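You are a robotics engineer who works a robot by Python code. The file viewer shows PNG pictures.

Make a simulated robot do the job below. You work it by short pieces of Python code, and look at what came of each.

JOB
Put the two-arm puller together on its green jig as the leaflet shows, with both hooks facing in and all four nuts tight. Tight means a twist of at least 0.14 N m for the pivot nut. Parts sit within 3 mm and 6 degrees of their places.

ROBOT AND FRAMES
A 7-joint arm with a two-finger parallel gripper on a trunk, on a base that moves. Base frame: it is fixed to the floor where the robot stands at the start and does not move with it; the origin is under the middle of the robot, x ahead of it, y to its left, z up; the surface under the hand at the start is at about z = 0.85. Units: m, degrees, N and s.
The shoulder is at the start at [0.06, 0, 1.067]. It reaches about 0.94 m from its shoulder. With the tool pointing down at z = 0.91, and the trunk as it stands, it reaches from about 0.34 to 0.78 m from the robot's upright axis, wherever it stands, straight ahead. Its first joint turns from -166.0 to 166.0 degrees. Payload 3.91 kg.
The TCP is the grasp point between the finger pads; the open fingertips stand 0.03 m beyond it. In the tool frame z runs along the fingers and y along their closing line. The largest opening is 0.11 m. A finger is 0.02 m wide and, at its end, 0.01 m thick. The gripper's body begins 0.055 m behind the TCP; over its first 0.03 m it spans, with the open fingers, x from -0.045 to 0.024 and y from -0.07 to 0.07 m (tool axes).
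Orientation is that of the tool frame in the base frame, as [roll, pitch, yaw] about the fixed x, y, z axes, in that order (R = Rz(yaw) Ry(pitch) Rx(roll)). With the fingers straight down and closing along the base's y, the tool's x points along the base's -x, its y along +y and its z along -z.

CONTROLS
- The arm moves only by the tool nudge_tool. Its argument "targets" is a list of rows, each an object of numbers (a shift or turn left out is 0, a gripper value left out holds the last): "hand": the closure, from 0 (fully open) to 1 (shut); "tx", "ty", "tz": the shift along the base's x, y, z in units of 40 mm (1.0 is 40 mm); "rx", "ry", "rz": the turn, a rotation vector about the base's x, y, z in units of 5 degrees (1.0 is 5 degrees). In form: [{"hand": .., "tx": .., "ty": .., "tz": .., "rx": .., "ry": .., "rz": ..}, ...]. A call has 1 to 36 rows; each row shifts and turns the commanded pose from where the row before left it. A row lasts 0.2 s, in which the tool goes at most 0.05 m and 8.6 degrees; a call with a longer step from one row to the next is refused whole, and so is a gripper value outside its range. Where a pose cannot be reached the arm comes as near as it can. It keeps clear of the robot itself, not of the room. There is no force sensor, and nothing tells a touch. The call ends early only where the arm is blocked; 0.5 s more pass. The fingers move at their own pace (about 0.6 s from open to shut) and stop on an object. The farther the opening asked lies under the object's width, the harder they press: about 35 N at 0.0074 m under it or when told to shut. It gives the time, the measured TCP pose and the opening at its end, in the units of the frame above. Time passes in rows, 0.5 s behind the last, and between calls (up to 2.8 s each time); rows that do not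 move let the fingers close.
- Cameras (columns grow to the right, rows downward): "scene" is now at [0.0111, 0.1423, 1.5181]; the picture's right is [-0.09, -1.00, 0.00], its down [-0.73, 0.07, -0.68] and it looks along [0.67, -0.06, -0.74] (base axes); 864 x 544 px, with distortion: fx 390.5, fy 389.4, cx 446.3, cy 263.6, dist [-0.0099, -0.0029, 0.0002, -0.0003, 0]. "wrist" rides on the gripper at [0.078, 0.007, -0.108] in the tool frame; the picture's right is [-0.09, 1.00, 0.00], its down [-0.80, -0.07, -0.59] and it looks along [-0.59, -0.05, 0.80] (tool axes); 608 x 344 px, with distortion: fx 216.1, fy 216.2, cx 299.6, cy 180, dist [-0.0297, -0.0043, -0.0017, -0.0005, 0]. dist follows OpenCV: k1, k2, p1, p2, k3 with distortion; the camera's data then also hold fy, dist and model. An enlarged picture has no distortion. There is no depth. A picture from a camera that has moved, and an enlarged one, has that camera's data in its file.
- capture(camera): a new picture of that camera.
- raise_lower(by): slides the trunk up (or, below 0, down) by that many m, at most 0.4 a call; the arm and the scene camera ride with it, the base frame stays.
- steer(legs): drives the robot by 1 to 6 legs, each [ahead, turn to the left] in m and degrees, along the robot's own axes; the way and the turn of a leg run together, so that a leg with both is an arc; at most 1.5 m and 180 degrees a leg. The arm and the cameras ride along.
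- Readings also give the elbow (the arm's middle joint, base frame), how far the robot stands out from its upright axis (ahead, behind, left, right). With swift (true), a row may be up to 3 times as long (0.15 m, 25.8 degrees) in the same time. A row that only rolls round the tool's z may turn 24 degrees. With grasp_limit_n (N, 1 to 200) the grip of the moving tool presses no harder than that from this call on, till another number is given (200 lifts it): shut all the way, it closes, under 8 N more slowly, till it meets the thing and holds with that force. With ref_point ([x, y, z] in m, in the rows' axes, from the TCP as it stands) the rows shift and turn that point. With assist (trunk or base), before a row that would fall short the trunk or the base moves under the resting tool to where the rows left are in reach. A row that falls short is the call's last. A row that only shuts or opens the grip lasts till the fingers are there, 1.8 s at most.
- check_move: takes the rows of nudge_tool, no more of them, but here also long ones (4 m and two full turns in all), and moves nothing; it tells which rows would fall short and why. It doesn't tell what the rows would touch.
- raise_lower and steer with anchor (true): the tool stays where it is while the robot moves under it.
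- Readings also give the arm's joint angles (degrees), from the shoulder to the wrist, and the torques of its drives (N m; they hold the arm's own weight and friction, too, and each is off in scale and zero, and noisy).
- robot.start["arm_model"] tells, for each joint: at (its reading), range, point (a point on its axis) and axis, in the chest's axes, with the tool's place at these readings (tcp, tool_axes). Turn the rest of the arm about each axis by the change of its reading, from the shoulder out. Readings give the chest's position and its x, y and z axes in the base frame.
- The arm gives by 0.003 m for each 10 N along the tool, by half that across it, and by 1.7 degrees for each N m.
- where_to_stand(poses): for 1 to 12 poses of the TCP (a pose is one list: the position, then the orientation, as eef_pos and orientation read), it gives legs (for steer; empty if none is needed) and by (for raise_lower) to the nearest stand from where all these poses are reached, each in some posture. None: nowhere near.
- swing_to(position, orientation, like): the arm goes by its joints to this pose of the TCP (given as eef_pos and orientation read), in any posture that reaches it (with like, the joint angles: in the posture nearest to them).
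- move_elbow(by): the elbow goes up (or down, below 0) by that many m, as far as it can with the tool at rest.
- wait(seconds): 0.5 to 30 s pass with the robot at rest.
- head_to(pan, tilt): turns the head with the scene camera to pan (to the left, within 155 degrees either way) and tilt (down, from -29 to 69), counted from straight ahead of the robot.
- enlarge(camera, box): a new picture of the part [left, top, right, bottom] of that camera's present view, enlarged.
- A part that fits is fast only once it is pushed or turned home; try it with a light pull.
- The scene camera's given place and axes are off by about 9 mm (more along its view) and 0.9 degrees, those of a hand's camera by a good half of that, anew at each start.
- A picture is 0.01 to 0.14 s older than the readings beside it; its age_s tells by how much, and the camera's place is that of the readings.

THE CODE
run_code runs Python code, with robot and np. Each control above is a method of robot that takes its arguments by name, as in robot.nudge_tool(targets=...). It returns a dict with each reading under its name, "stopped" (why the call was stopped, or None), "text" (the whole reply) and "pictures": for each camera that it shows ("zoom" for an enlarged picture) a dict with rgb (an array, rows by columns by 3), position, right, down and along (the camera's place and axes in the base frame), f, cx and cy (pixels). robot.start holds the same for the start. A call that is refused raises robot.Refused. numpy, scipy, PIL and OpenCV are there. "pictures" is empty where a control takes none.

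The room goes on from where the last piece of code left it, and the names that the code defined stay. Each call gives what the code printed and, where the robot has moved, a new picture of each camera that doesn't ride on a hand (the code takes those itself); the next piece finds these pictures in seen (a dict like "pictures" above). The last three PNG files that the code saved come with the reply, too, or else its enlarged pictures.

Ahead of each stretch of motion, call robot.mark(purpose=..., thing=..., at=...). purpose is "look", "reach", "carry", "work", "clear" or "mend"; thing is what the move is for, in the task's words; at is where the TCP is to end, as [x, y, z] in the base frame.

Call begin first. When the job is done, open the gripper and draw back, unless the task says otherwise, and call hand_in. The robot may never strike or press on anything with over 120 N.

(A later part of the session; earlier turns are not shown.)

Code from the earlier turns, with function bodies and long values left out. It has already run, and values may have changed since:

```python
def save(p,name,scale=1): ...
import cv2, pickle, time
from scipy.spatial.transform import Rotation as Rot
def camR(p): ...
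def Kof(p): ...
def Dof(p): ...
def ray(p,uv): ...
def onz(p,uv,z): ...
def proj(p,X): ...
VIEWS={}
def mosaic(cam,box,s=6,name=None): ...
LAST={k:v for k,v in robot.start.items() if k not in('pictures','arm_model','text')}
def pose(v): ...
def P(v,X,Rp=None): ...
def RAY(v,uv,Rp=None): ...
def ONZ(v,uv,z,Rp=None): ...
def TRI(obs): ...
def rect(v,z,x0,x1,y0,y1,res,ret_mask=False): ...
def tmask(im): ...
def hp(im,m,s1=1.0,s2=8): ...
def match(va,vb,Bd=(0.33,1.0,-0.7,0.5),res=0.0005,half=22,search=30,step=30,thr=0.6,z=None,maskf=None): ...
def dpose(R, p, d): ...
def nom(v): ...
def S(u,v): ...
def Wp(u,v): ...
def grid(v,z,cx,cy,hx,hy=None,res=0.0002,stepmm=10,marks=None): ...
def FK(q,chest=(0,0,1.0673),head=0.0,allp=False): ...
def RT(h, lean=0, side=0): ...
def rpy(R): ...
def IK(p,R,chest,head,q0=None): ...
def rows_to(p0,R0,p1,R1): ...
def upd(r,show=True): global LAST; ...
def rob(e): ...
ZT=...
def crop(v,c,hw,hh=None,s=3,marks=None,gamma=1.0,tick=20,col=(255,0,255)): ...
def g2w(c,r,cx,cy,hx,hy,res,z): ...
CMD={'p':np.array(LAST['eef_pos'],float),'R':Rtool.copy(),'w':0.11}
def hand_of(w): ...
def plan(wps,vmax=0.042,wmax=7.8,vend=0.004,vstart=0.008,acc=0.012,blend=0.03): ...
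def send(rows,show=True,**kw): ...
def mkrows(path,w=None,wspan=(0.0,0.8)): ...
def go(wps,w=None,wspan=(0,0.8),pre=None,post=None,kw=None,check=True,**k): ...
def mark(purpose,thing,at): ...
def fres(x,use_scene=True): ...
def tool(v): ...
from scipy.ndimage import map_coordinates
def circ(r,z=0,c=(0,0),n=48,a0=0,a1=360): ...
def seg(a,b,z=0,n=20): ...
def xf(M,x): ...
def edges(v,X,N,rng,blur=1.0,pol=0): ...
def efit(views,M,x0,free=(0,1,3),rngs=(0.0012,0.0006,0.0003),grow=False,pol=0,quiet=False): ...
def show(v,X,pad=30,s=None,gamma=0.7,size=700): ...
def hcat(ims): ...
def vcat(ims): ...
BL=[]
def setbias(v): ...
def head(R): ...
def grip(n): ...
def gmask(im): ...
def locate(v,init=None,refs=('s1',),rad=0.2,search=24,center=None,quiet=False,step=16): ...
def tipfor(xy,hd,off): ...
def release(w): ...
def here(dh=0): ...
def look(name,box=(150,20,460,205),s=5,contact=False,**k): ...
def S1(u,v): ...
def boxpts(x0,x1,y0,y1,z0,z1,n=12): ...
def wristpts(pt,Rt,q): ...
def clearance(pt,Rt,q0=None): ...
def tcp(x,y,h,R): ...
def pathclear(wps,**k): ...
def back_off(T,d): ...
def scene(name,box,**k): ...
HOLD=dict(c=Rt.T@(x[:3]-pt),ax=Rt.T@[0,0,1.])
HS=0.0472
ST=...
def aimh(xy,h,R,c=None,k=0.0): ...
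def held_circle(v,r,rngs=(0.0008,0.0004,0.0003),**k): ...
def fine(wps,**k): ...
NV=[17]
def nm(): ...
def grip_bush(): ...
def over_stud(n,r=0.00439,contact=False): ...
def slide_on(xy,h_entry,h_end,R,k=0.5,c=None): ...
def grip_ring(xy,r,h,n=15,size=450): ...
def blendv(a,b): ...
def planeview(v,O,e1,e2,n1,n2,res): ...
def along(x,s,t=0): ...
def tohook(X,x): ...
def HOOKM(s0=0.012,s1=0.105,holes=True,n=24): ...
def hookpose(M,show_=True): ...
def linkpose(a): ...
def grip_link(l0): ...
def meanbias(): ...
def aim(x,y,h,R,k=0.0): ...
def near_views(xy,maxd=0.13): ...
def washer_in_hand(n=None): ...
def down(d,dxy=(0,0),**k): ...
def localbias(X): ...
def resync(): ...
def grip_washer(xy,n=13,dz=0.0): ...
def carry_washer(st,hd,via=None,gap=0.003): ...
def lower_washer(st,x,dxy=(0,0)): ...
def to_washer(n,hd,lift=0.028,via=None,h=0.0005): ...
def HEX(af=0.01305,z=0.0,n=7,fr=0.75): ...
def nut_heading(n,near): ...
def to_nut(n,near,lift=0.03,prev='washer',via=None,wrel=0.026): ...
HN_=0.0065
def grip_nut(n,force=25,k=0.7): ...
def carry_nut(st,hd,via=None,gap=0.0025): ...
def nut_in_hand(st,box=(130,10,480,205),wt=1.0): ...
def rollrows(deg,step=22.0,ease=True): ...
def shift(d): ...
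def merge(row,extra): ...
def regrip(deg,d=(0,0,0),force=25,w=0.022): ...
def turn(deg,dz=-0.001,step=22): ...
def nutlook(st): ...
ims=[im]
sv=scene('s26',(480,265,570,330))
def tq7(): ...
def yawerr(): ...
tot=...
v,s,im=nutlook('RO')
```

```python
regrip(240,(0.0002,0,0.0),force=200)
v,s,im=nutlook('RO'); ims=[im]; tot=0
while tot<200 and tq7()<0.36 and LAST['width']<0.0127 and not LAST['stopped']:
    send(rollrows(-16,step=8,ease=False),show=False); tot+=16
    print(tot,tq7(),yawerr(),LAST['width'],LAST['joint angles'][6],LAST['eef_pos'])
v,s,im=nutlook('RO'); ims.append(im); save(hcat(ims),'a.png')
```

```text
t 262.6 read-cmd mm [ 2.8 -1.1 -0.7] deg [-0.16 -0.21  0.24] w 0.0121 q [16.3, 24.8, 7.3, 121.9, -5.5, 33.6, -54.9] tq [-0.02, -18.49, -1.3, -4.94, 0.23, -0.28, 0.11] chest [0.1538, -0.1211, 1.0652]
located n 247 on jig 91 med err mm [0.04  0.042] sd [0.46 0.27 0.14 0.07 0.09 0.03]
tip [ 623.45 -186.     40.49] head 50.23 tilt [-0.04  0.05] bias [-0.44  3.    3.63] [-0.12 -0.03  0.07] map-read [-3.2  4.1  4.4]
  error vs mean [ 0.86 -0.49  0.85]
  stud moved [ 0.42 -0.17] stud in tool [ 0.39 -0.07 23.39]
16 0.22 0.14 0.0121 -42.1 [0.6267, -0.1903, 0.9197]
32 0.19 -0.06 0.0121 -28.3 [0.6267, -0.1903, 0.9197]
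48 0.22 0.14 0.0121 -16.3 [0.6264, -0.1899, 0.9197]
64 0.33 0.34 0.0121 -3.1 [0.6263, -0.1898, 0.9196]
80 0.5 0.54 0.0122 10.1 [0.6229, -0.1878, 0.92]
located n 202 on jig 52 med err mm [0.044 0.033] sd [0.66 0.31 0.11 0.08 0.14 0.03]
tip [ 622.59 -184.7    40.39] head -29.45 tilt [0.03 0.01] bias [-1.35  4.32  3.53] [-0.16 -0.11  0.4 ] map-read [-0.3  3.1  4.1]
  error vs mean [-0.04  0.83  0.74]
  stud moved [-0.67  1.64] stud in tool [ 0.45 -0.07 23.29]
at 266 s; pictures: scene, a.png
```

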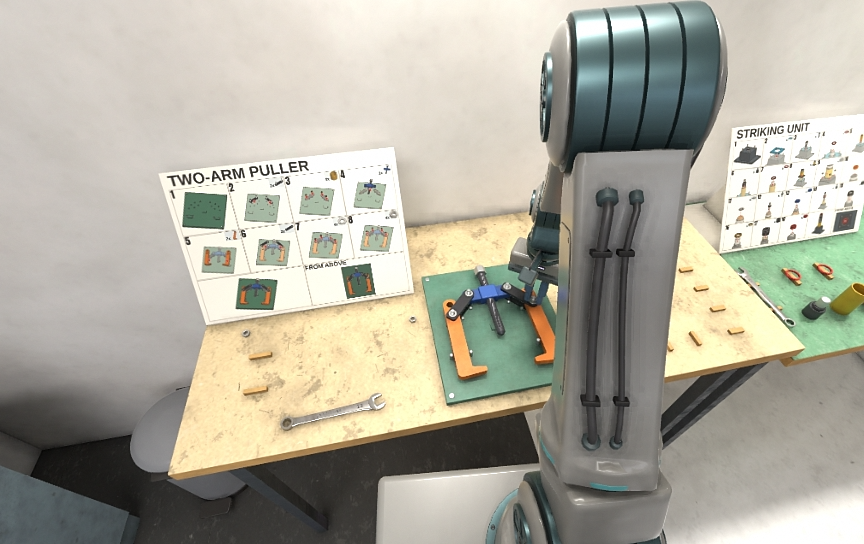

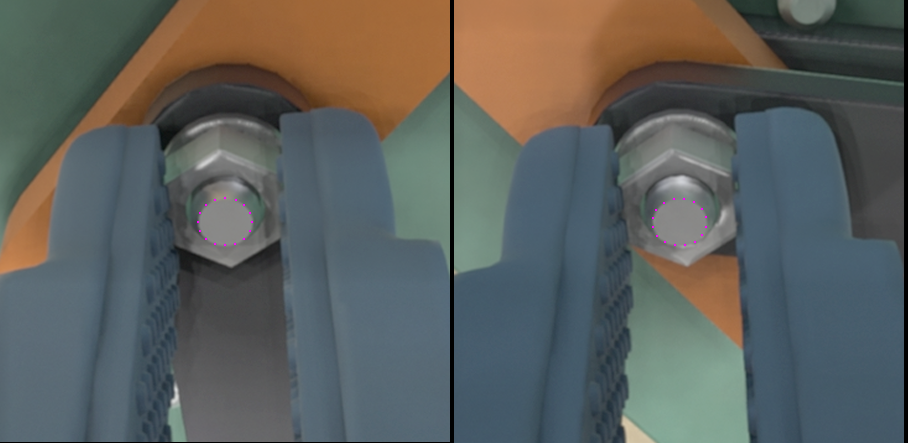

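```python
im=to_nut('n3',65,prev='nut on the right outer stud'); save(im,'a.png')
sv=scene('s27',(410,255,590,400)); save(sv,'c.png',1.1)
for n in ST:
    a=efit([sv],circ(0.003),[*ST[n],ZT+0.0471,0],free=(0,1),rngs=(0.0016,0.0008,0.0004,0.0003),quiet=True); print(n,((a[:2]-ST[n])*1000).round(2))
```

```text
heading 68.0928703100871
clearance leaflet/wall mm [215  77] rows 19
t 271.3 read-cmd mm [ 1.6 -1.3 -1. ] deg [ 0.56 -0.04 -0.34] w 0.0262 q [25.4, 52.3, 8.4, 75.3, -7.7, 53.0, -82.9] tq [-0.41, -26.85, -0.53, -6.58, 0.11, -0.28, 0.2] chest [0.1538, -0.1211, 1.0647]
located n 238 on jig 0 med err mm [0.046 0.042] sd [0.45 0.21 0.09 0.04 0.08 0.02]
tip [ 799.65 -328.39    3.22] head 67.83 tilt [0.01 0.38] bias [-0.4   1.9   3.73] [ 0.3  -0.01 -0.41] map-read [-2.   3.2  4.7]
  error vs mean [ 0.25 -0.96  1.11]
fit [ 799.46 -327.61] h 6.6 yaw 37.31 grow 0.0 med 0.034
located n 609 on jig 307 med err mm [0.044 0.033] sd [0.1  0.09 0.05 0.07 0.08 0.03]
RI [ 1.45 -0.13]
LO [0.11 0.03]
RO [-0.51  1.51]
LI [0.06 0.01]
at 271 s; pictures: scene, a.png, c.png
```

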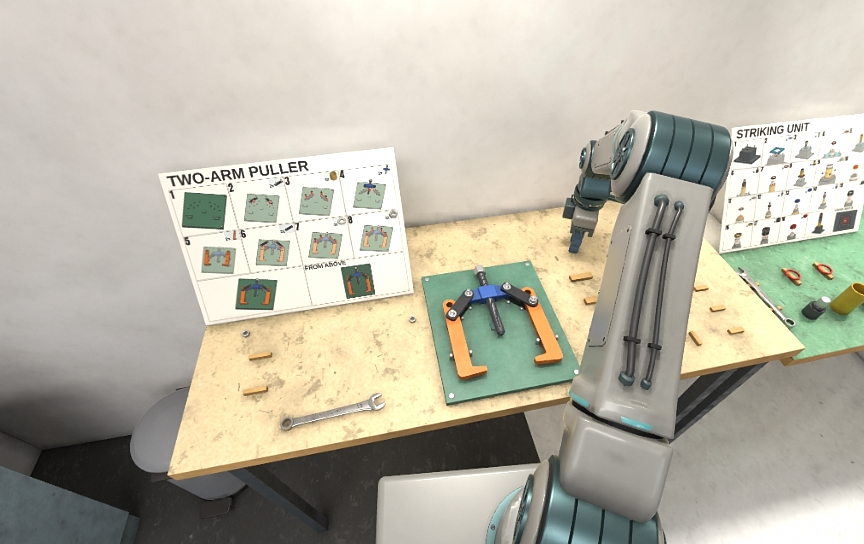

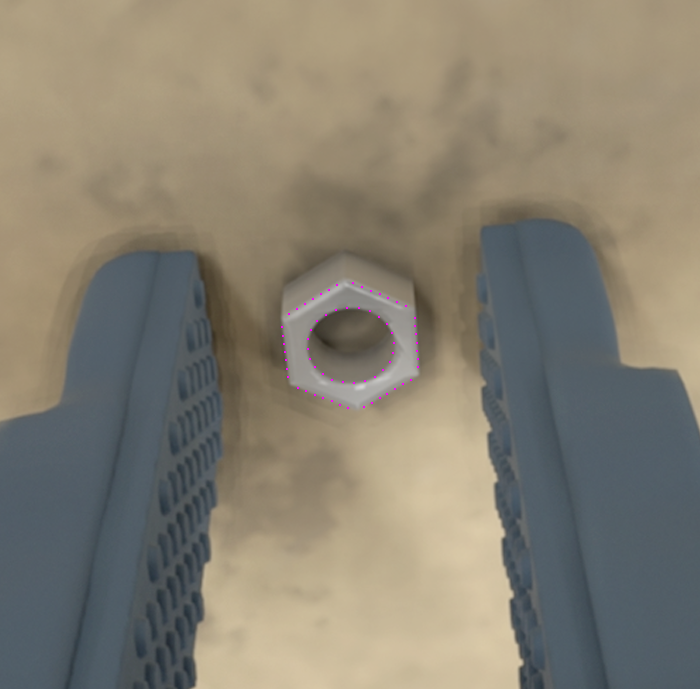

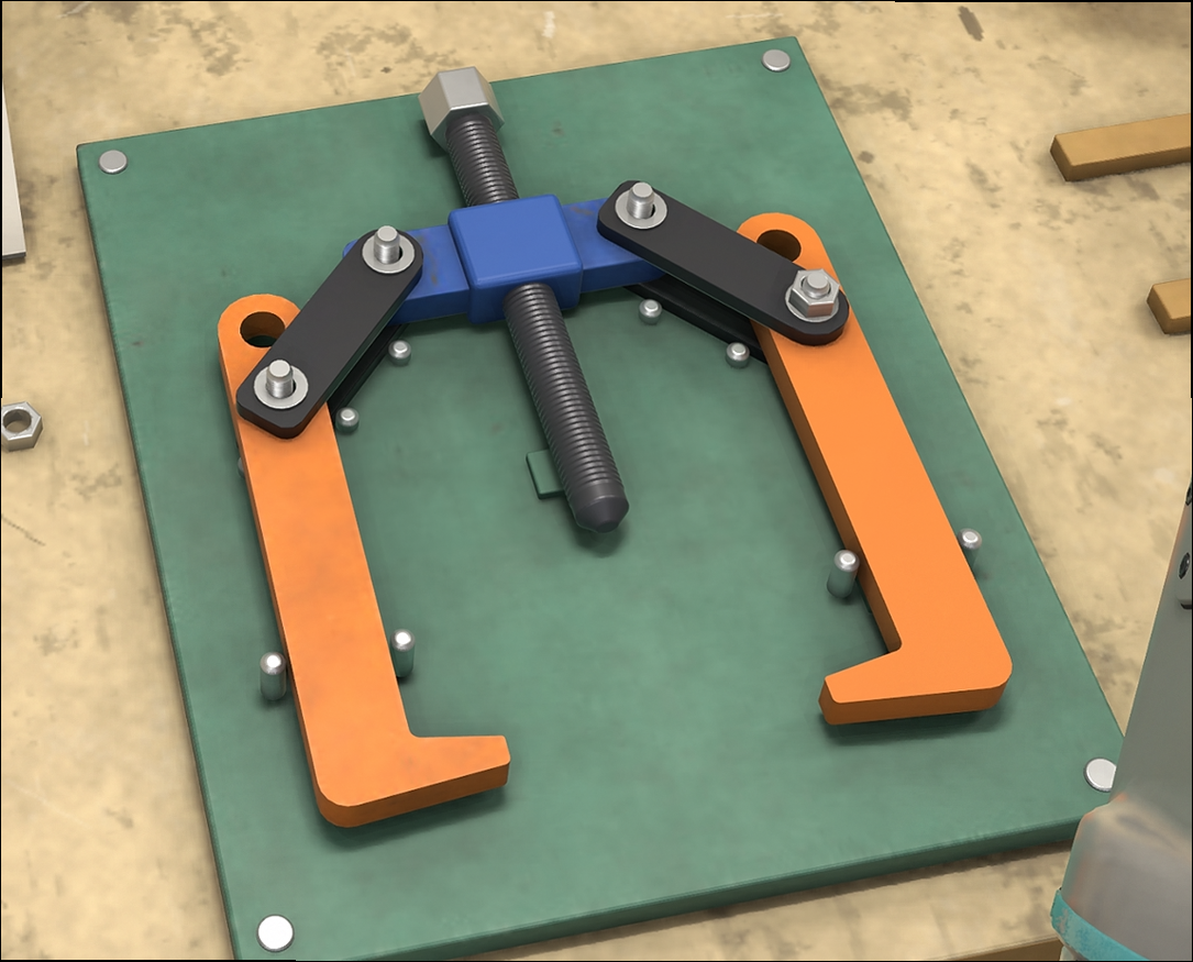

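```python
def upd_studs(sv,names=None):
    for n in names or ST:
        a=efit([sv],circ(0.003),[*ST[n],ZT+0.0471,0],free=(0,1),rngs=(0.0016,0.0008,0.0004,0.0003),quiet=True); ST[n]=a[:2]
    print({n:(ST[n]*1000).round(2) for n in ST})
upd_studs(sv)
for b in BL[-12:]:
    if b.get('wt',1)<=0.02: b['wt']=0.15
im=grip_nut('n3',k=0.5); save(im,'b.png')
def carry_nut(st,hd,via=None,gap=0.0025):
    assert 0.0115<LAST['width']<0.0135 and abs(HOLD['c'][1])<0.0005 and not LAST['stopped']
    HOLD['dyaw']=90
    Rp=RT(hd)
    mark('carry','nut',aimh(ST[st],0.049,Rp)[0])
    T=aimh(ST[st],HS+HN_+gap,Rp)
    wps=[here(0.066)]+(via or [])+[aimh(ST[st],0.078,Rp),T]
    c=pathclear(wps); assert c.min()>=12
    r=go(wps,vend=0.0008,vstart=0.004,acc=0.006,blend=0.018,wmax=8.3)
    v,x,im2=nut_in_hand(st); save(im2,'a.png'); return Rp,x
Rp,x=carry_nut('RI',135)
```

```text
{'RI': array([ 661.17, -138.65]), 'LO': array([602.42, -21.68]), 'RO': array([ 622.33, -184.67]), 'LI': array([650.1 , -58.35])}
t 272.2 read-cmd mm [ 0.3 -2.3 -1.2] deg [ 0.43 -0.09  0.16] w 0.0125 q [25.5, 52.4, 8.5, 75.3, -7.9, 53.0, -83.4] tq [0.1, -25.61, -0.78, -7.26, 0.18, -0.24, 0.16] chest [0.1539, -0.1211, 1.0647]
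located n 255 on jig 0 med err mm [0.054 0.049] sd [0.53 0.21 0.1  0.04 0.09 0.02]
tip [ 799.76 -328.32    2.65] head 68.33 tilt [0.01 0.38] bias [-0.2   1.58  3.72] [ 0.31 -0.02  0.09] map-read [-0.5  3.9  4.9]
  error vs mean [ 0.24 -0.82  0.44]
fit [ 800.31 -327.33] h 6.5 yaw 158.73 grow 0.0 med 0.042
[-1.1546 -0.1322 26.1557] 90.39845667655405
clearance leaflet/wall mm [152  77] rows 15
t 276.1 read-cmd mm [ 2.8 -1.7 -0.9] deg [ 0.05  0.3  -0.22] w 0.0124 q [25.3, 29.3, 26.8, 114.9, -19.6, 40.5, -120.8] tq [-0.04, -19.15, -0.26, -5.95, 0.11, -0.25, 0.14] chest [0.1539, -0.121, 1.0647]
located n 262 on jig 160 med err mm [0.064 0.087] sd [0.3  0.21 0.11 0.06 0.06 0.02]
tip [ 663.35 -139.64   52.94] head 134.91 tilt [-0.22  0.07] bias [0.63 3.26 3.9 ] [ 0.12  0.24 -0.21] map-read [-2.1  4.9  4.8]
  error vs mean [ 1.58 -0.11  0.58]
nut (if fixed in hand) top h 56.79 off stud [ 1.48 -0.09]
at 276 s; pictures: scene, b.png, a.png
```

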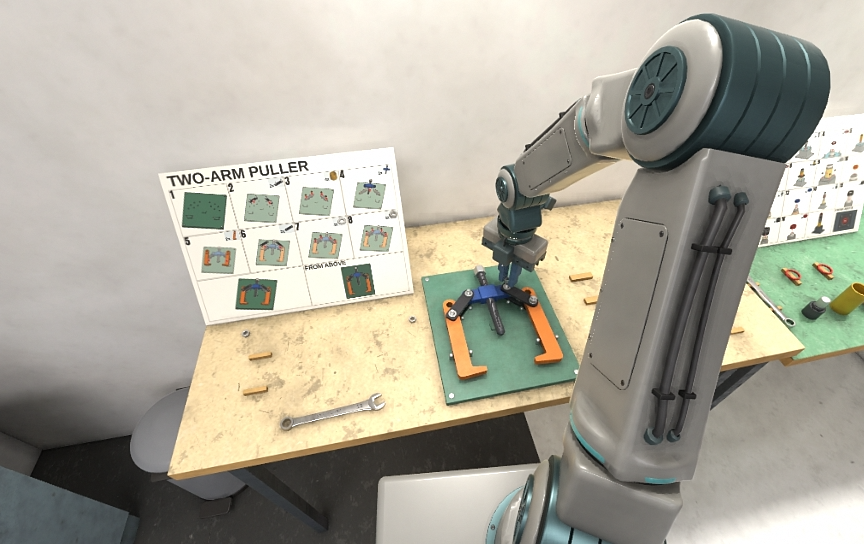

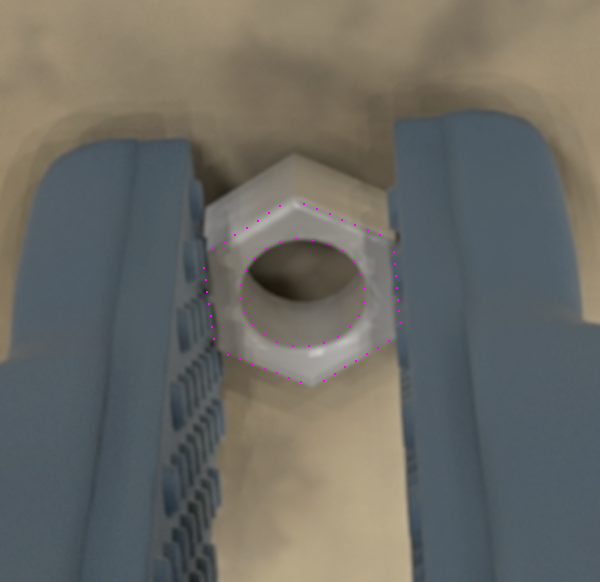

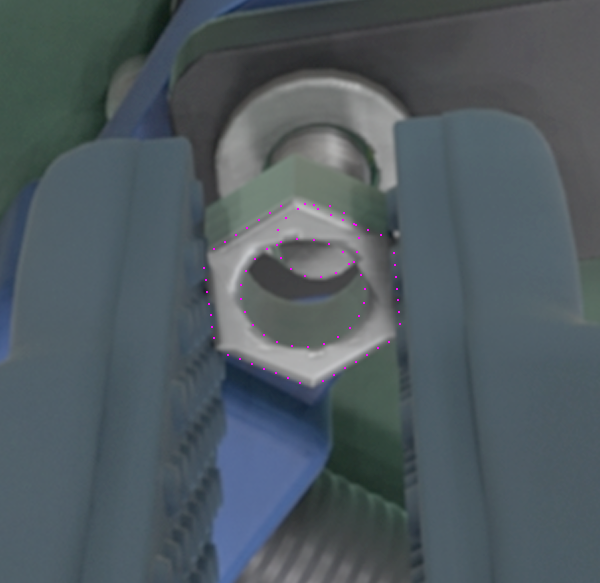

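```python
def centre_and_seat(st,x,gain=0.75):
    ims=[]
    for i in range(3):
        off=x[:2]-ST[st]
        if np.linalg.norm(off)<0.0008: break
        down(max(0.0002,min(0.002,x[2]-ZT-(HS+HN_+0.0012))),-off*gain,vmax=0.001,vend=0.0007,vstart=0.0007)
        v,x,im=nut_in_hand(st); gain=0.6
    off=x[:2]-ST[st]; assert np.linalg.norm(off)<0.0009
    down(x[2]-ZT-0.0475,-off*0.3,vmax=0.002,vend=0.001,vstart=0.001)
    v,x,im=nut_in_hand(st,wt=0.05); save(im,'a.png'); return v,x
v,x=centre_and_seat('RI',x)
```

```text
t 276.8 read-cmd mm [ 1.6 -1.2 -0.4] deg [ 0.05  0.3  -0.32] w 0.0124 q [25.2, 29.3, 26.7, 115.1, -19.7, 40.2, -120.7] tq [0.08, -18.56, 0.36, -5.82, 0.09, -0.21, 0.2] chest [0.1537, -0.121, 1.0647]
located n 260 on jig 165 med err mm [0.074 0.079] sd [0.32 0.22 0.12 0.06 0.06 0.03]
tip [ 662.46 -139.73   51.63] head 134.87 tilt [-0.19  0.06] bias [0.83 3.12 4.48] [ 0.1   0.21 -0.25] map-read [-0.7  4.3  4.9]
  error vs mean [ 1.35 -0.23  1.01]
nut (if fixed in hand) top h 55.48 off stud [ 0.58 -0.17]
t 278.3 read-cmd mm [2.  0.  0.7] deg [ 0.19  0.3  -0.32] w 0.0124 q [25.0, 30.0, 26.3, 115.4, -20.2, 39.2, -120.2] tq [0.69, -16.99, -1.74, -4.71, -0.31, -0.48, 0.24] chest [0.1534, -0.1208, 1.0648]
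located n 193 on jig 126 med err mm [0.066 0.086] sd [0.4  0.28 0.15 0.07 0.07 0.03]
tip [ 661.44 -138.97   44.4 ] head 134.9 tilt [-0.2   0.14] bias [-0.01  3.77  5.23] [ 0.19  0.22 -0.22] map-read [-2.1  3.8  4.6]
  error vs mean [0.2  0.48 1.56]
nut (if fixed in hand) top h 48.25 off stud [-0.44  0.57]
at 278 s; pictures: scene, a.png
```

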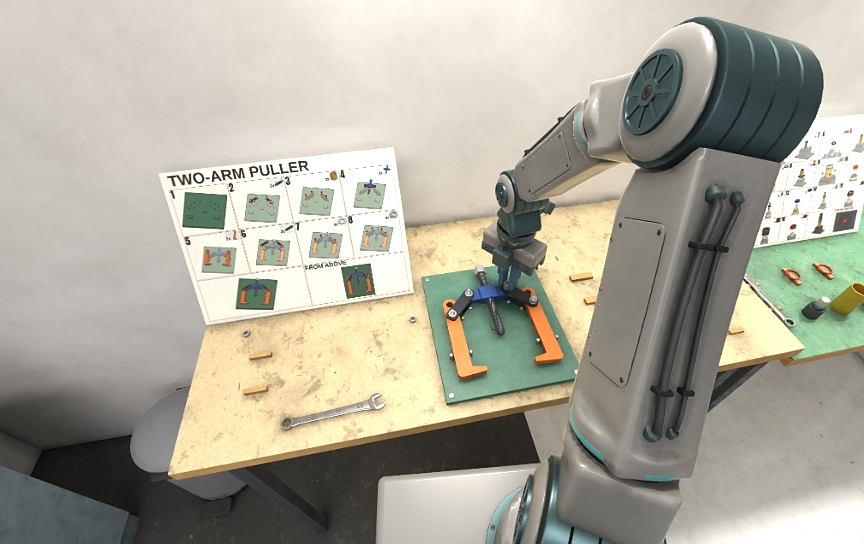

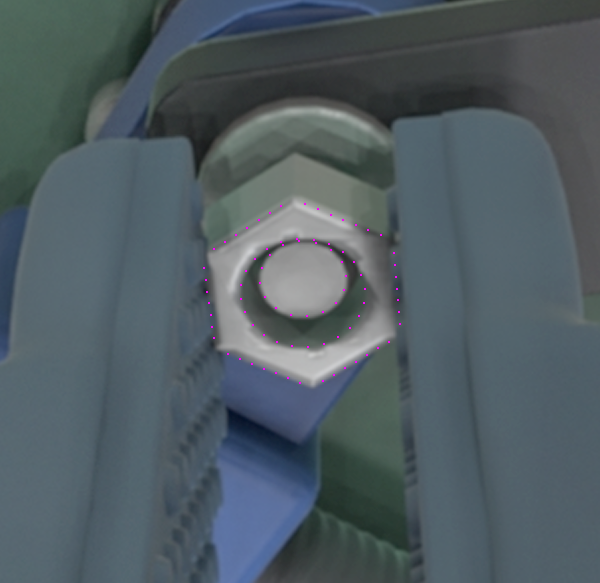

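```python
mark('work','nut on the right inner stud',CMD['p']+[0,0,-0.004])
def turn(deg,dz=-0.001,step=22,dxy=(0,0)):
    rr=rollrows(-deg,step=step)
    if dz or any(dxy): rr[0]=merge(rr[0],shift([dxy[0],dxy[1],dz]))
    return send(rr)
turn(300,dz=-0.001,dxy=(-0.0003,0.0001),step=20)
v,s,im=nutlook('RI'); pt,Rt=tool(v); print('nut top if fixed',((pt+Rt@HOLD['c'])[2]-ZT)*1000); save(im,'a.png')
```

```text
t 282.1 read-cmd mm [ 1.5 -0.7  0.1] deg [ 0.12  0.14 -0.02] w 0.0124 q [-34.9, 37.7, -49.1, 115.6, 40.5, 45.5, 126.9] tq [0.32, -17.46, -6.0, -3.89, -0.09, -0.43, 0.16] chest [0.1538, -0.1194, 1.0673]
located n 266 on jig 140 med err mm [0.06  0.054] sd [0.35 0.28 0.16 0.07 0.07 0.03]
tip [ 661.47 -138.56   43.26] head -164.87 tilt [-0.1  -0.03] bias [0.28 4.18 5.09] [0.02 0.12 0.01] map-read [-1.3  4.9  5. ]
  error vs mean [0.49 0.87 1.39]
  stud moved [-0.21  0.06] stud in tool [-0.51 -0.11 26.16]
nut top if fixed 47.103126114871216
at 282 s; pictures: scene, a.png
```

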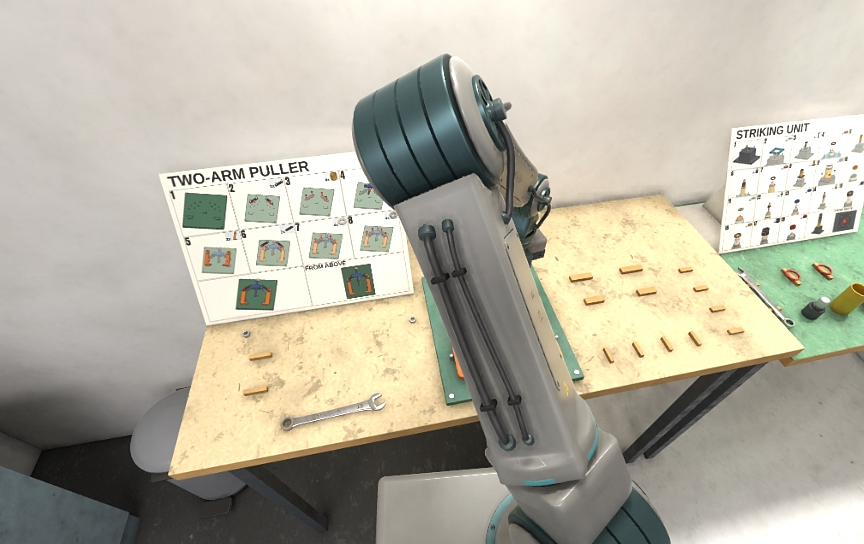

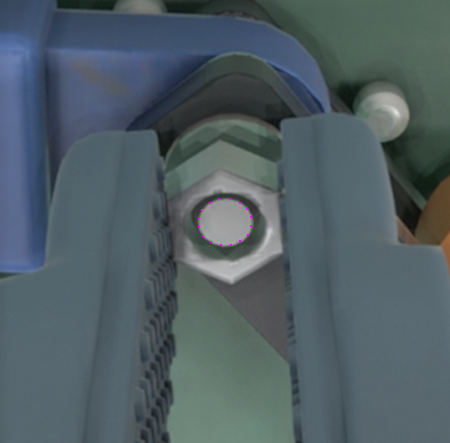

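```python
def nut_height(v,st):
    pt,Rt=tool(v); c=Rt.T@(np.r_[ST[st],ZT+0.0471]-pt); c[1]=0; best=None
    for dx in (-0.0015,0,0.0015):
        s=efit([v],circ(0.003),[*(pt+Rt@(c+[dx,0,0]))[:2],ZT+0.0471,0],free=(0,1),rngs=(0.0008,0.0004,0.0003),quiet=True)
        g=np.percentile(edges(v,*xf(circ(0.003),s),0.0002)[1],25)
        if best is None or g>best[0]: best=(g,s)
    s=best[1]; H=HEX(n=9); H=H[np.abs(H[:,3])<0.9]
    hs=np.arange(0.043,0.0505,0.00004); sc=[]
    g=cv2.GaussianBlur(np.sqrt(v['rgb'].astype(np.float32)),(0,0),0.8)
    for h in hs:
        X,N=xf(H,[*s[:2],ZT+h,head(Rt)+90]); a=P(v,X+N*0.00012); b=P(v,X-N*0.00012)
        d=np.stack([map_coordinates(g[...,c_],[a[:,1],a[:,0]],order=1)-map_coordinates(g[...,c_],[b[:,1],b[:,0]],order=1) for c_ in range(3)],1)
        sc.append(np.sqrt(np.linalg.norm(d,axis=1)).mean())
    return round(hs[int(np.argmax(sc))]*1000,2)
for i in range(NV[0]-20,NV[0]+1):
    vv=VIEWS[f'w{i}']; pt,Rt=tool(vv); tip=pt+Rt@[0,0,0.03]
    for st in ('RO','RI'):
        if np.linalg.norm(tip[:2]-ST[st])<0.004 and tip[2]-ZT<0.0451: print(i,st,vv['rd']['t'],round((tip[2]-ZT)*1000,2),round(head(Rt)),nut_height(vv,st))
```

```text
89 RO 214.4 45.03 0 49.48
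90 RO 215.4 43.6 0 49.08
91 RO 216.0 43.56 0 49.56
92 RO 218.8 42.97 -180 47.84
93 RO 224.0 44.72 120 48.0
94 RO 227.6 43.63 -180 47.96
95 RO 232.7 42.38 120 46.96
96 RO 236.7 41.41 -180 45.88
97 RO 242.4 42.51 120 45.84
98 RO 246.0 41.45 180 44.96
99 RO 250.5 41.39 120 45.72
100 RO 258.6 40.39 170 44.04
101 RO 262.6 40.49 50 44.52
102 RO 266.4 40.39 -29 44.28
107 RI 278.3 44.4 135 48.56
108 RI 282.1 43.26 -165 47.96
at 282 s; pictures: none, as the robot has not moved
```

```python
def stud_fit(v,st):
    pt,Rt=tool(v); c=Rt.T@(np.r_[ST[st],ZT+0.0471]-pt); c[1]=0; best=None
    for dx in (-0.0015,0,0.0015):
        s=efit([v],circ(0.003),[*(pt+Rt@(c+[dx,0,0]))[:2],ZT+0.0471,0],free=(0,1),rngs=(0.0008,0.0004,0.0003),quiet=True)
        g=np.percentile(edges(v,*xf(circ(0.003),s),0.0002)[1],25)
        if best is None or g>best[0]: best=(g,s)
    return best[1]
ims=[]
for i,st in [(90,'RO'),(92,'RO'),(93,'RO'),(94,'RO'),(95,'RO'),(107,'RI'),(108,'RI'),(102,'RO')]:
    vv=VIEWS[f'w{i}']; s=stud_fit(vv,st); pt,Rt=tool(vv)
    f=-Rt[:,0].copy(); f[2]=0
    mk=np.vstack([circ(0.003,ZT+0.0471,s[:2],16)[:,:3]]+[[s[0]+f[0]*0.00753,s[1]+f[1]*0.00753,ZT+h] for h in np.arange(0.044,0.0501,0.001)])
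    ims.append(crop(vv,P(vv,s[:3])+[0,5],60,75,3,marks=P(vv,mk),gamma=0.8,tick=0))
save(vcat([hcat(ims[:4]),hcat(ims[4:])]),'a.png')
```

```text
at 282 s; pictures: a.png
```

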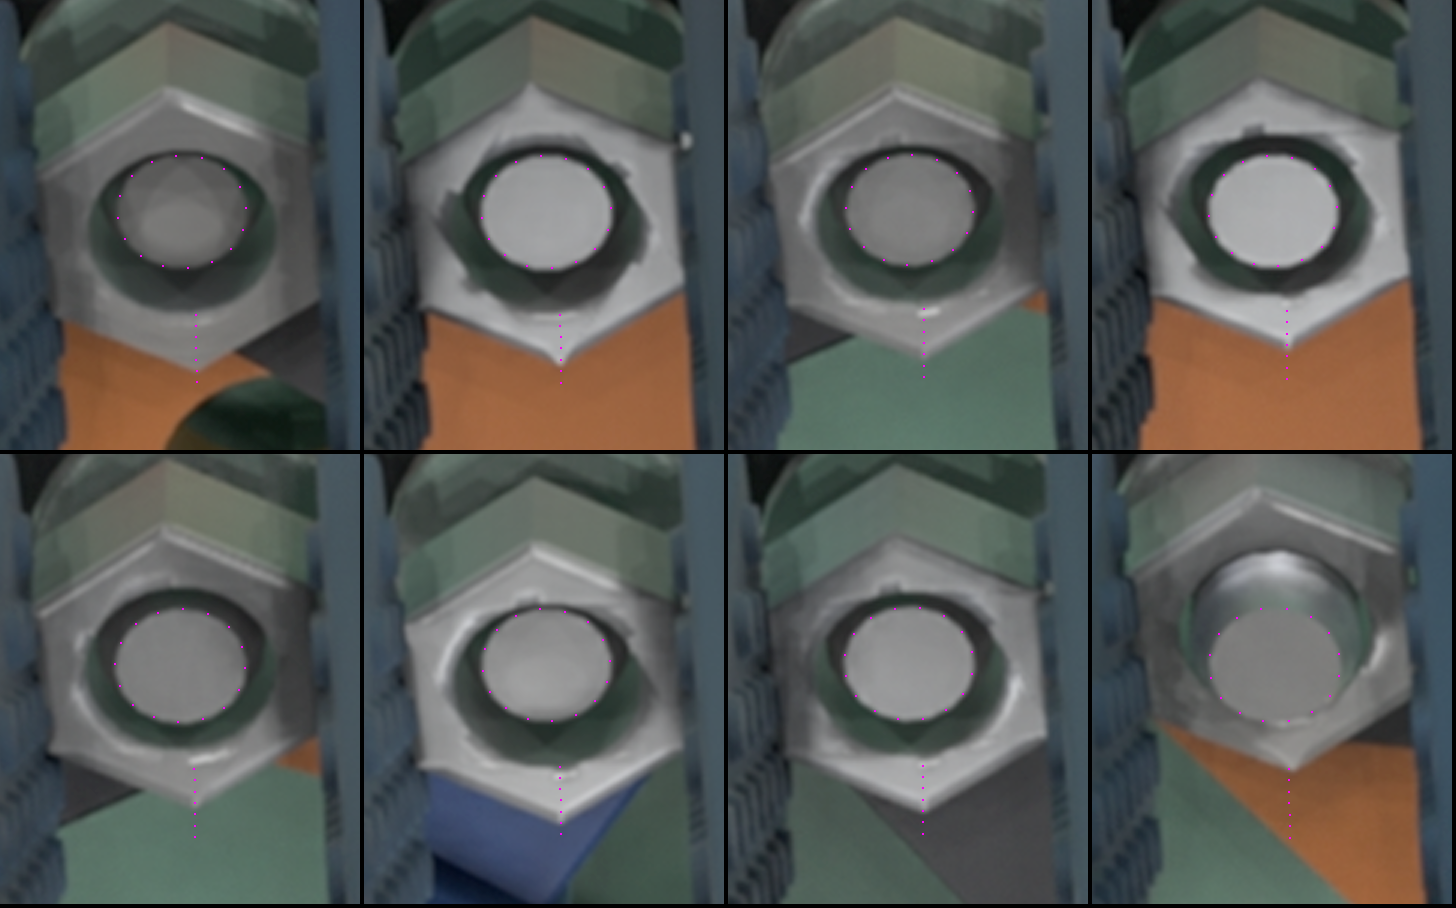

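```python
def run_down(st,ntop,d0,n=3):
    """ntop: the nut's top now; each stroke 300 degrees"""
    d=np.array(d0,float); ims=[]
    for i in range(n):
        regrip(300,d)
        v,s,im=nutlook(st); pt,Rt=tool(v); tip=pt+Rt@[0,0,0.03]; ims.append(im)
        assert 0.0118<LAST['width']<0.013 and not LAST['stopped']
        e=np.r_[np.clip((ST[st]+0.5*(s[:2]-ST[st])-(tip+Rt@[-0.0002,0,0])[:2])*0.6,-0.001,0.001),np.clip((ntop-0.0040-(tip[2]-ZT))*0.7,-0.001,0.0015)]
        turn(300,dxy=e[:2]*0.5); ntop-=0.00104
        assert not LAST['stopped'] and LAST['width']<0.013
        d=np.r_[e[:2]*0.5,e[2]]
    v,s,im=nutlook(st); ims.append(im); save(hcat(ims),'a.png')
    return ntop,d
ntop,d=run_down('RI',0.048,(0,0,0.002))
print(ntop,d)
```

```text
t 287.2 read-cmd mm [ 2.4 -0.6  0.5] deg [0.19 0.3  0.08] w 0.0124 q [23.8, 29.9, 24.9, 115.5, -19.4, 38.9, -121.2] tq [-0.11, -18.44, 0.19, -5.88, 0.16, -0.3, 0.14] chest [0.1541, -0.1198, 1.0668]
located n 115 on jig 106 med err mm [0.072 0.082] sd [0.68 0.5  0.22 0.12 0.14 0.04]
tip [ 661.45 -139.44   43.38] head 135.22 tilt [-0.38  0.01] bias [0.4  3.27 3.21] [0.06 0.39 0.1 ] map-read [-2.1  3.9  2.8]
  error vs mean [ 0.61 -0.03 -0.49]
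  stud moved [-0.39 -0.01] stud in tool [-1.05 -0.07 26.28]
t 290.8 read-cmd mm [ 2.1 -0.6 -0.2] deg [ 0.05  0.02 -0.32] w 0.0124 q [-35.4, 37.8, -49.6, 115.8, 40.9, 45.4, 126.9] tq [-0.23, -18.73, -6.26, -4.01, -0.1, 0.21, 0.17] chest [0.1549, -0.1202, 1.0672]
t 295.8 read-cmd mm [ 0.3 -1.9 -1.6] deg [ 0.12  0.09 -0.02] w 0.0124 q [23.5, 29.7, 24.6, 115.8, -19.3, 38.4, -121.1] tq [-0.1, -18.66, 0.25, -5.9, 0.13, -0.21, 0.14] chest [0.1546, -0.1205, 1.067]
located n 132 on jig 123 med err mm [0.097 0.087] sd [0.64 0.42 0.24 0.1  0.12 0.04]
tip [ 661.16 -139.37   43.41] head 135.02 tilt [-0.02 -0.03] bias [0.13 2.97 3.8 ] [ 0.02  0.04 -0.09] map-read [-0.1  4.8  5.4]
  error vs mean [ 0.33 -0.33  0.1 ]
  stud moved [-0.48 -0.22] stud in tool [-0.69 -0.02 26.31]
t 299.4 read-cmd mm [ 1.3 -1.5 -1.4] deg [-0.1   0.19 -0.42] w 0.0124 q [-35.4, 37.8, -49.5, 115.7, 40.6, 45.5, 127.3] tq [0.08, -17.16, -5.76, -3.72, -0.12, 0.08, 0.14] chest [0.1547, -0.1205, 1.067]
t 304.2 read-cmd mm [ 1.1 -2.3 -0.5] deg [ 0.26  0.09 -0.12] w 0.0125 q [24.5, 30.1, 25.7, 115.8, -20.1, 38.5, -120.5] tq [-1.01, -18.47, -0.3, -5.71, 0.11, -0.13, 0.18] chest [0.1546, -0.1206, 1.0672]
located n 102 on jig 94 med err mm [0.058 0.076] sd [0.92 0.48 0.24 0.11 0.19 0.04]
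tip [ 660.75 -139.72   41.67] head 134.97 tilt [-0.14  0.2 ] bias [-0.16  2.23  3.38] [ 0.24  0.16 -0.15] map-read [-1.3  4.5  3.8]
  error vs mean [ 0.04 -1.07 -0.31]
  stud moved [-0.91 -0.49] stud in tool [-0.78 -0.06 24.57]
t 307.8 read-cmd mm [ 1.6 -1.6 -0.8] deg [ 0.09  0.24 -0.02] w 0.0125 q [-35.3, 38.2, -49.7, 115.7, 41.2, 45.7, 126.4] tq [-0.7, -18.79, -6.44, -3.67, 0.0, 0.11, 0.18] chest [0.1547, -0.1204, 1.067]
located n 232 on jig 111 med err mm [0.041 0.048] sd [0.44 0.3  0.16 0.08 0.09 0.04]
tip [ 661.39 -138.83   40.64] head -164.92 tilt [-0.27 -0.02] bias [0.51 3.03 3.34] [ 0.02  0.29 -0.04] map-read [-1.1  4.6  4.1]
  error vs mean [ 0.71 -0.27 -0.34]
  stud moved [-0.42 -0.28] stud in tool [-0.67 -0.08 23.54]
0.04488 [0.     0.0002 0.0002]
at 308 s; pictures: scene, a.png
```

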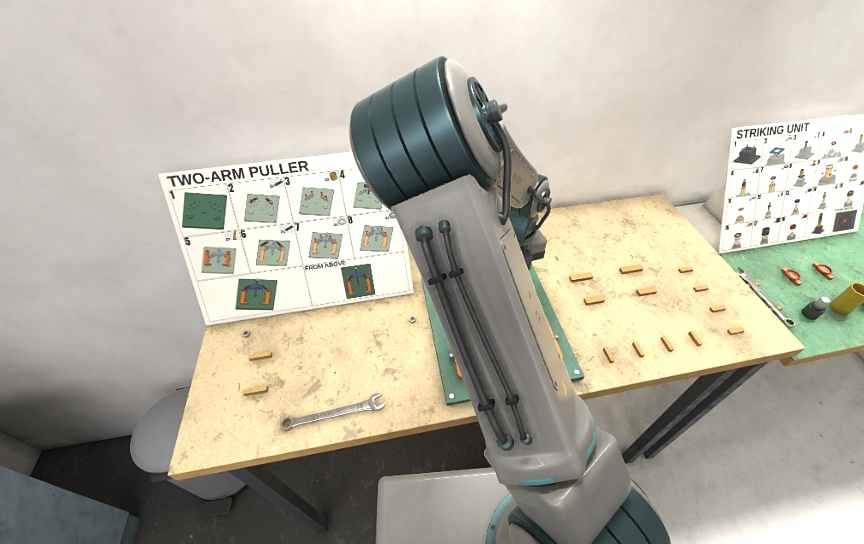

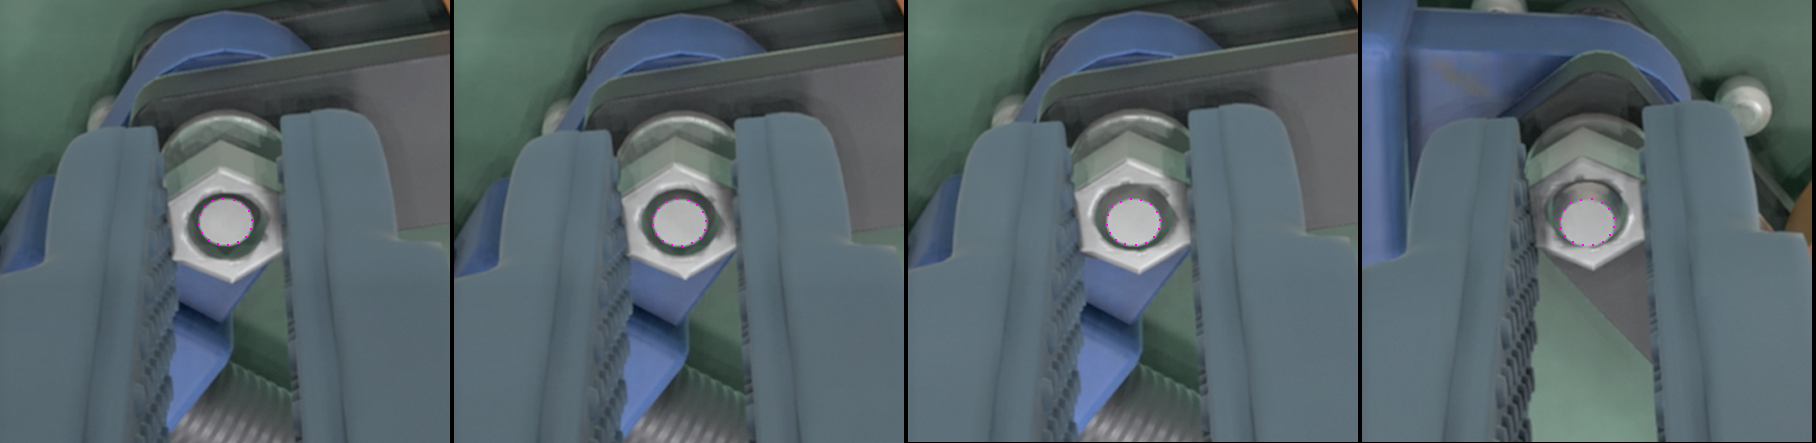

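```python
def finish(st,d,first=215,lim=330):
    regrip(300,d,force=200)
    v,s,im=nutlook(st); ims=[im]; pt,Rt=tool(v); tip=pt+Rt@[0,0,0.03]
    assert 0.0115<LAST['width']<0.013 and not LAST['stopped'] and tip[2]-ZT>0.0396
    e=np.clip((s[:2]-(tip+Rt@[-0.0002,0,0])[:2])*0.4,-0.0006,0.0006)
    turn(first,dz=-0.0007,dxy=e); tot=first; print(tot,tq7(),yawerr(),LAST['width'])
    while tot<lim and tq7()<0.43 and LAST['width']<0.0127 and not LAST['stopped']:
        stp=16 if tq7()<0.28 else 10
        send(rollrows(-stp,step=8,ease=False),show=False); tot+=stp
        print(tot,tq7(),yawerr(),LAST['width'],LAST['joint angles'][6])
    v,s,im=nutlook(st); ims.append(im); save(hcat(ims),'a.png')
finish('RI',d+[-0.0002,0,0.0003])
```

```text
t 312.4 read-cmd mm [ 0.7 -1.8 -1.9] deg [-0.02  0.23 -0.12] w 0.0118 q [23.3, 30.0, 24.4, 115.9, -19.4, 38.2, -120.9] tq [0.06, -19.2, -0.03, -4.77, 0.13, -0.21, 0.2] chest [0.1546, -0.1205, 1.0674]
located n 122 on jig 117 med err mm [0.06  0.097] sd [0.97 0.45 0.24 0.1  0.19 0.04]
tip [ 660.23 -138.62   40.83] head 134.96 tilt [-0.17  0.01] bias [-0.53  3.02  3.06] [ 0.05  0.18 -0.16] map-read [-1.3  4.8  5. ]
  error vs mean [-0.33 -0.28 -0.62]
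  stud moved [-0.52 -0.28] stud in tool [ 0.5  -0.06 23.73]
t 315.2 read-cmd mm [ 1.6 -2.6 -3.3] deg [-0.27  0.06 -0.12] w 0.0118 q [-20.7, 31.1, -29.6, 115.8, 23.4, 39.0, 56.6] tq [0.14, -19.12, -3.79, -6.35, 0.48, -0.34, 0.25] chest [0.1546, -0.1206, 1.0667]
215 0.25 -0.12 0.0118
231 0.14 -0.12 0.0118 69.7
247 0.23 -0.12 0.0118 82.8
263 0.33 0.28 0.0119 95.7
273 0.54 0.38 0.0122 103.9
located n 185 on jig 102 med err mm [0.048 0.049] sd [0.5  0.34 0.13 0.09 0.1  0.03]
tip [ 661.02 -138.79   40.  ] head -137.5 tilt [-0.49 -0.03] bias [0.2  3.05 2.93] [0.02 0.51 0.38] map-read [-1.2  5.4  6.3]
  error vs mean [ 0.4  -0.24 -0.74]
  stud moved [-0.06  0.22] stud in tool [ 0.25 -0.24 22.9 ]
at 318 s; pictures: scene, a.png
```

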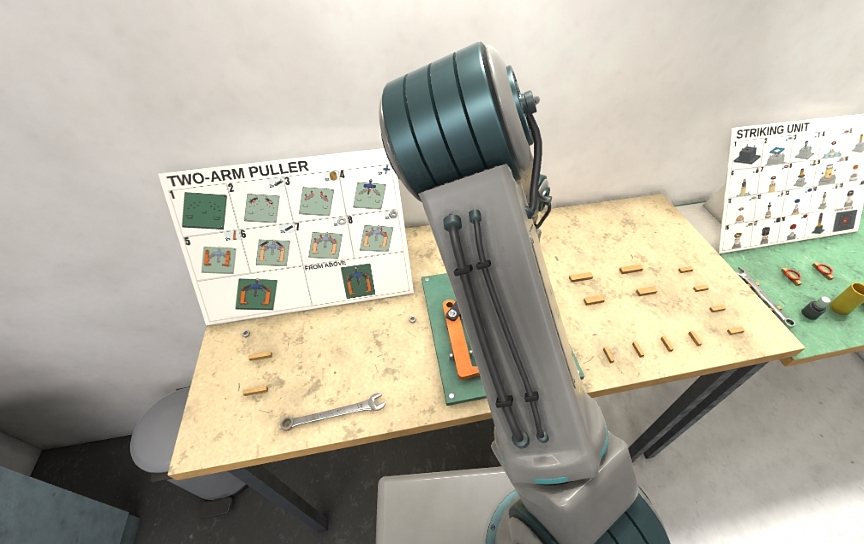

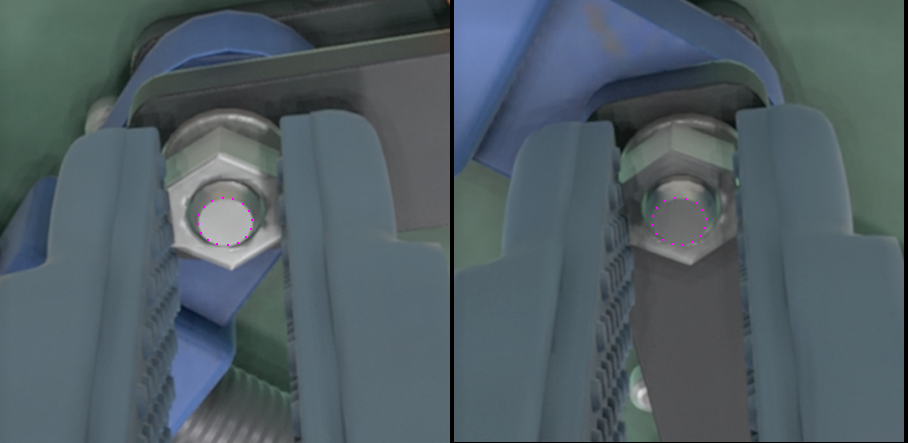

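```python
for b in BL[-12:]:
    if b.get('wt',1)<=0.02: b['wt']=0.3
im=to_nut('n2',38,prev='nut on the right inner stud',via=[aim(0.64,-0.04,0.072,-50)]); save(im,'a.png')
sv=scene('s28',(410,255,590,400)); save(sv,'c.png',1.0)
```

```text
heading 37.589189505024564
clearance leaflet/wall mm [ 45 163] rows 29
t 324.9 read-cmd mm [ 1.2  0.  -1.4] deg [ 0.03 -0.1  -0.17] w 0.0264 q [-23.7, 31.7, -1.2, 118.3, 1.0, 29.8, -15.3] tq [0.09, -20.15, -1.97, -4.79, 0.15, -0.26, 0.14] chest [0.1538, -0.1202, 1.0656]
located n 170 on jig 47 med err mm [0.031 0.046] sd [0.88 0.35 0.2  0.06 0.13 0.03]
tip [618.01  58.4    0.95] head 37.56 tilt [ 0.21 -0.07] bias [-0.75  4.95  2.26] [-0.   -0.04 -0.11] map-read [-1.9  4.9  3.6]
  error vs mean [-0.51  0.94 -1.14]
fit [618.34  57.49] h 6.6 yaw 7.29 grow 0.0 med 0.038
located n 118 on jig 37 med err mm [0.032 0.035] sd [0.54 0.73 0.65 0.65 0.48 0.23]
at 325 s; pictures: scene, a.png, c.png
```

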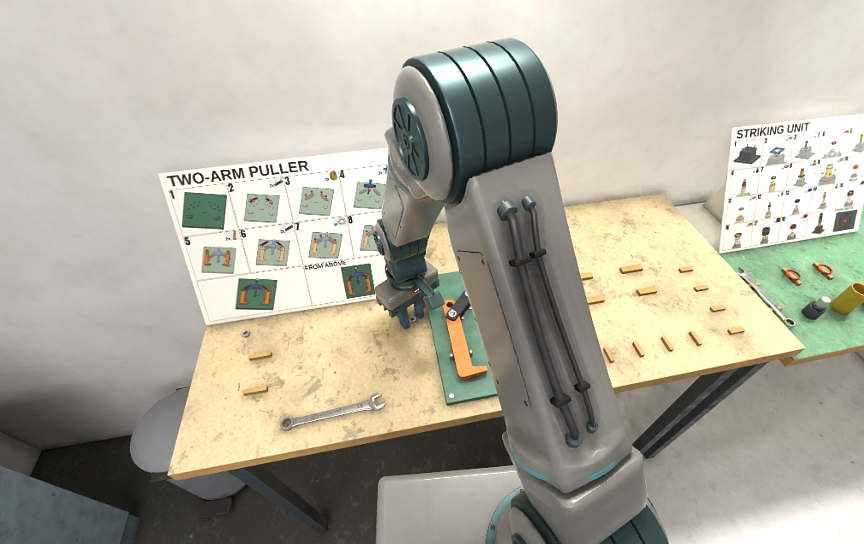

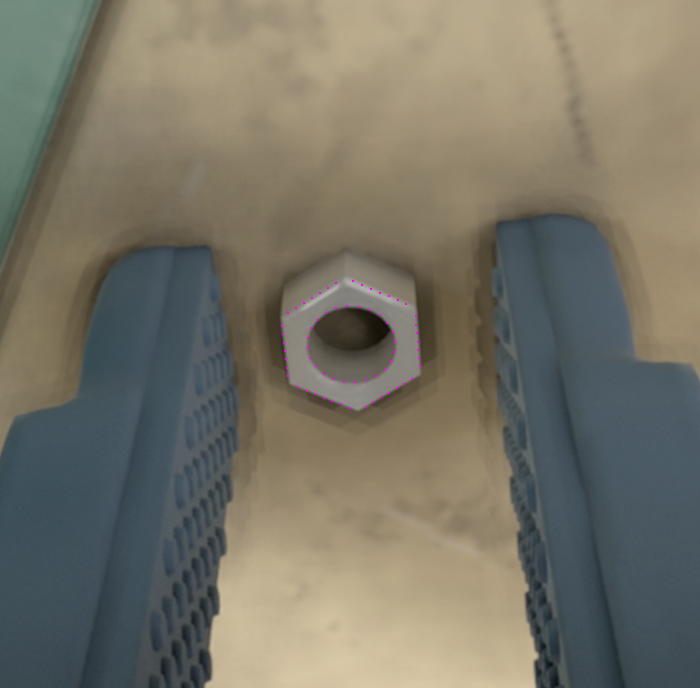

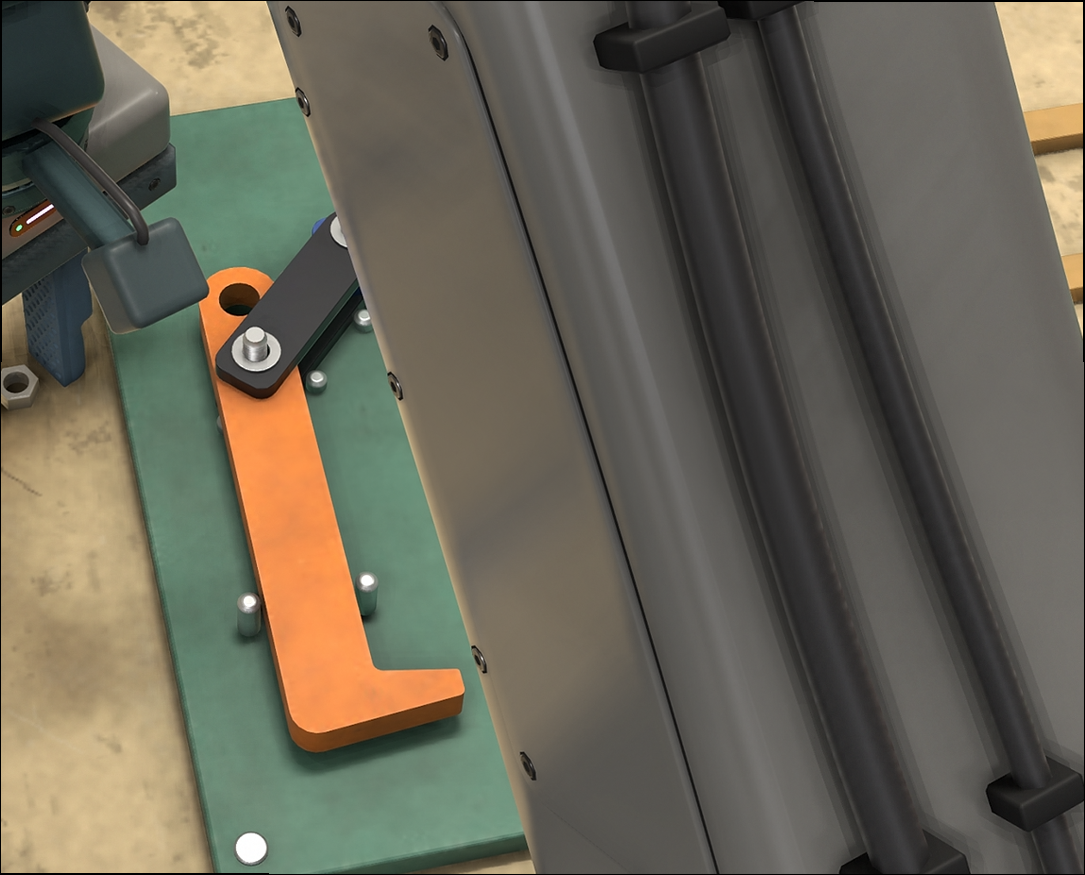

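```python
im=grip_nut('n2',k=0.5); save(im,'b.png')
Rp,x=carry_nut('LI',168)
s=stud_fit(VIEWS[f'w{NV[0]}'],'LI'); print('stud?',(s[:2]-ST['LI'])*1000)
print(robot.check_move(targets=[dict(rz=-4.5)]*15)['text'])
```

```text
t 325.9 read-cmd mm [ 1.  -1.9 -2.6] deg [ 0.06 -0.46 -0.18] w 0.0122 q [-23.8, 31.4, -1.3, 118.6, 0.8, 29.4, -15.2] tq [-0.62, -19.83, -2.28, -4.88, 0.01, -0.21, 0.2] chest [0.1538, -0.1203, 1.0656]
located n 174 on jig 44 med err mm [0.034 0.05 ] sd [0.63 0.32 0.18 0.06 0.1  0.02]
tip [618.6   57.08   1.87] head 37.6 tilt [ 0.63 -0.04] bias [-0.54  4.07  2.6 ] [ 0.03 -0.45 -0.07] map-read [-1.5  6.   5.2]
  error vs mean [-0.1  -0.31 -0.36]
fit [619.32  57.56] h 6.5 yaw 127.22 grow 0.0 med 0.046
[-0.9033 -0.0888 25.3735] 89.62038359565985
clearance leaflet/wall mm [ 46 161] rows 23
t 331.3 read-cmd mm [ 1.6 -1.6 -2. ] deg [0.27 0.59 0.01] w 0.0122 q [14.0, 28.3, 25.1, 116.5, -17.8, 39.3, -145.1] tq [-0.46, -18.75, -0.49, -5.22, 0.11, -0.27, 0.17] chest [0.1539, -0.1204, 1.0661]
located n 231 on jig 117 med err mm [0.067 0.048] sd [0.47 0.27 0.18 0.07 0.1  0.04]
tip [651.73 -59.61  51.14] head 168.07 tilt [-0.55  0.3 ] bias [0.8  2.57 2.82] [ 0.35  0.57 -0.01] map-read [-0.8  4.1  4.8]
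  error vs mean [ 1.04 -1.14 -0.44]
nut (if fixed in hand) top h 55.78 off stud [ 0.8  -1.01]
stud? [ 0.0828 -0.45  ]
every row is in reach
at 331 s; pictures: scene, b.png, a.png
```

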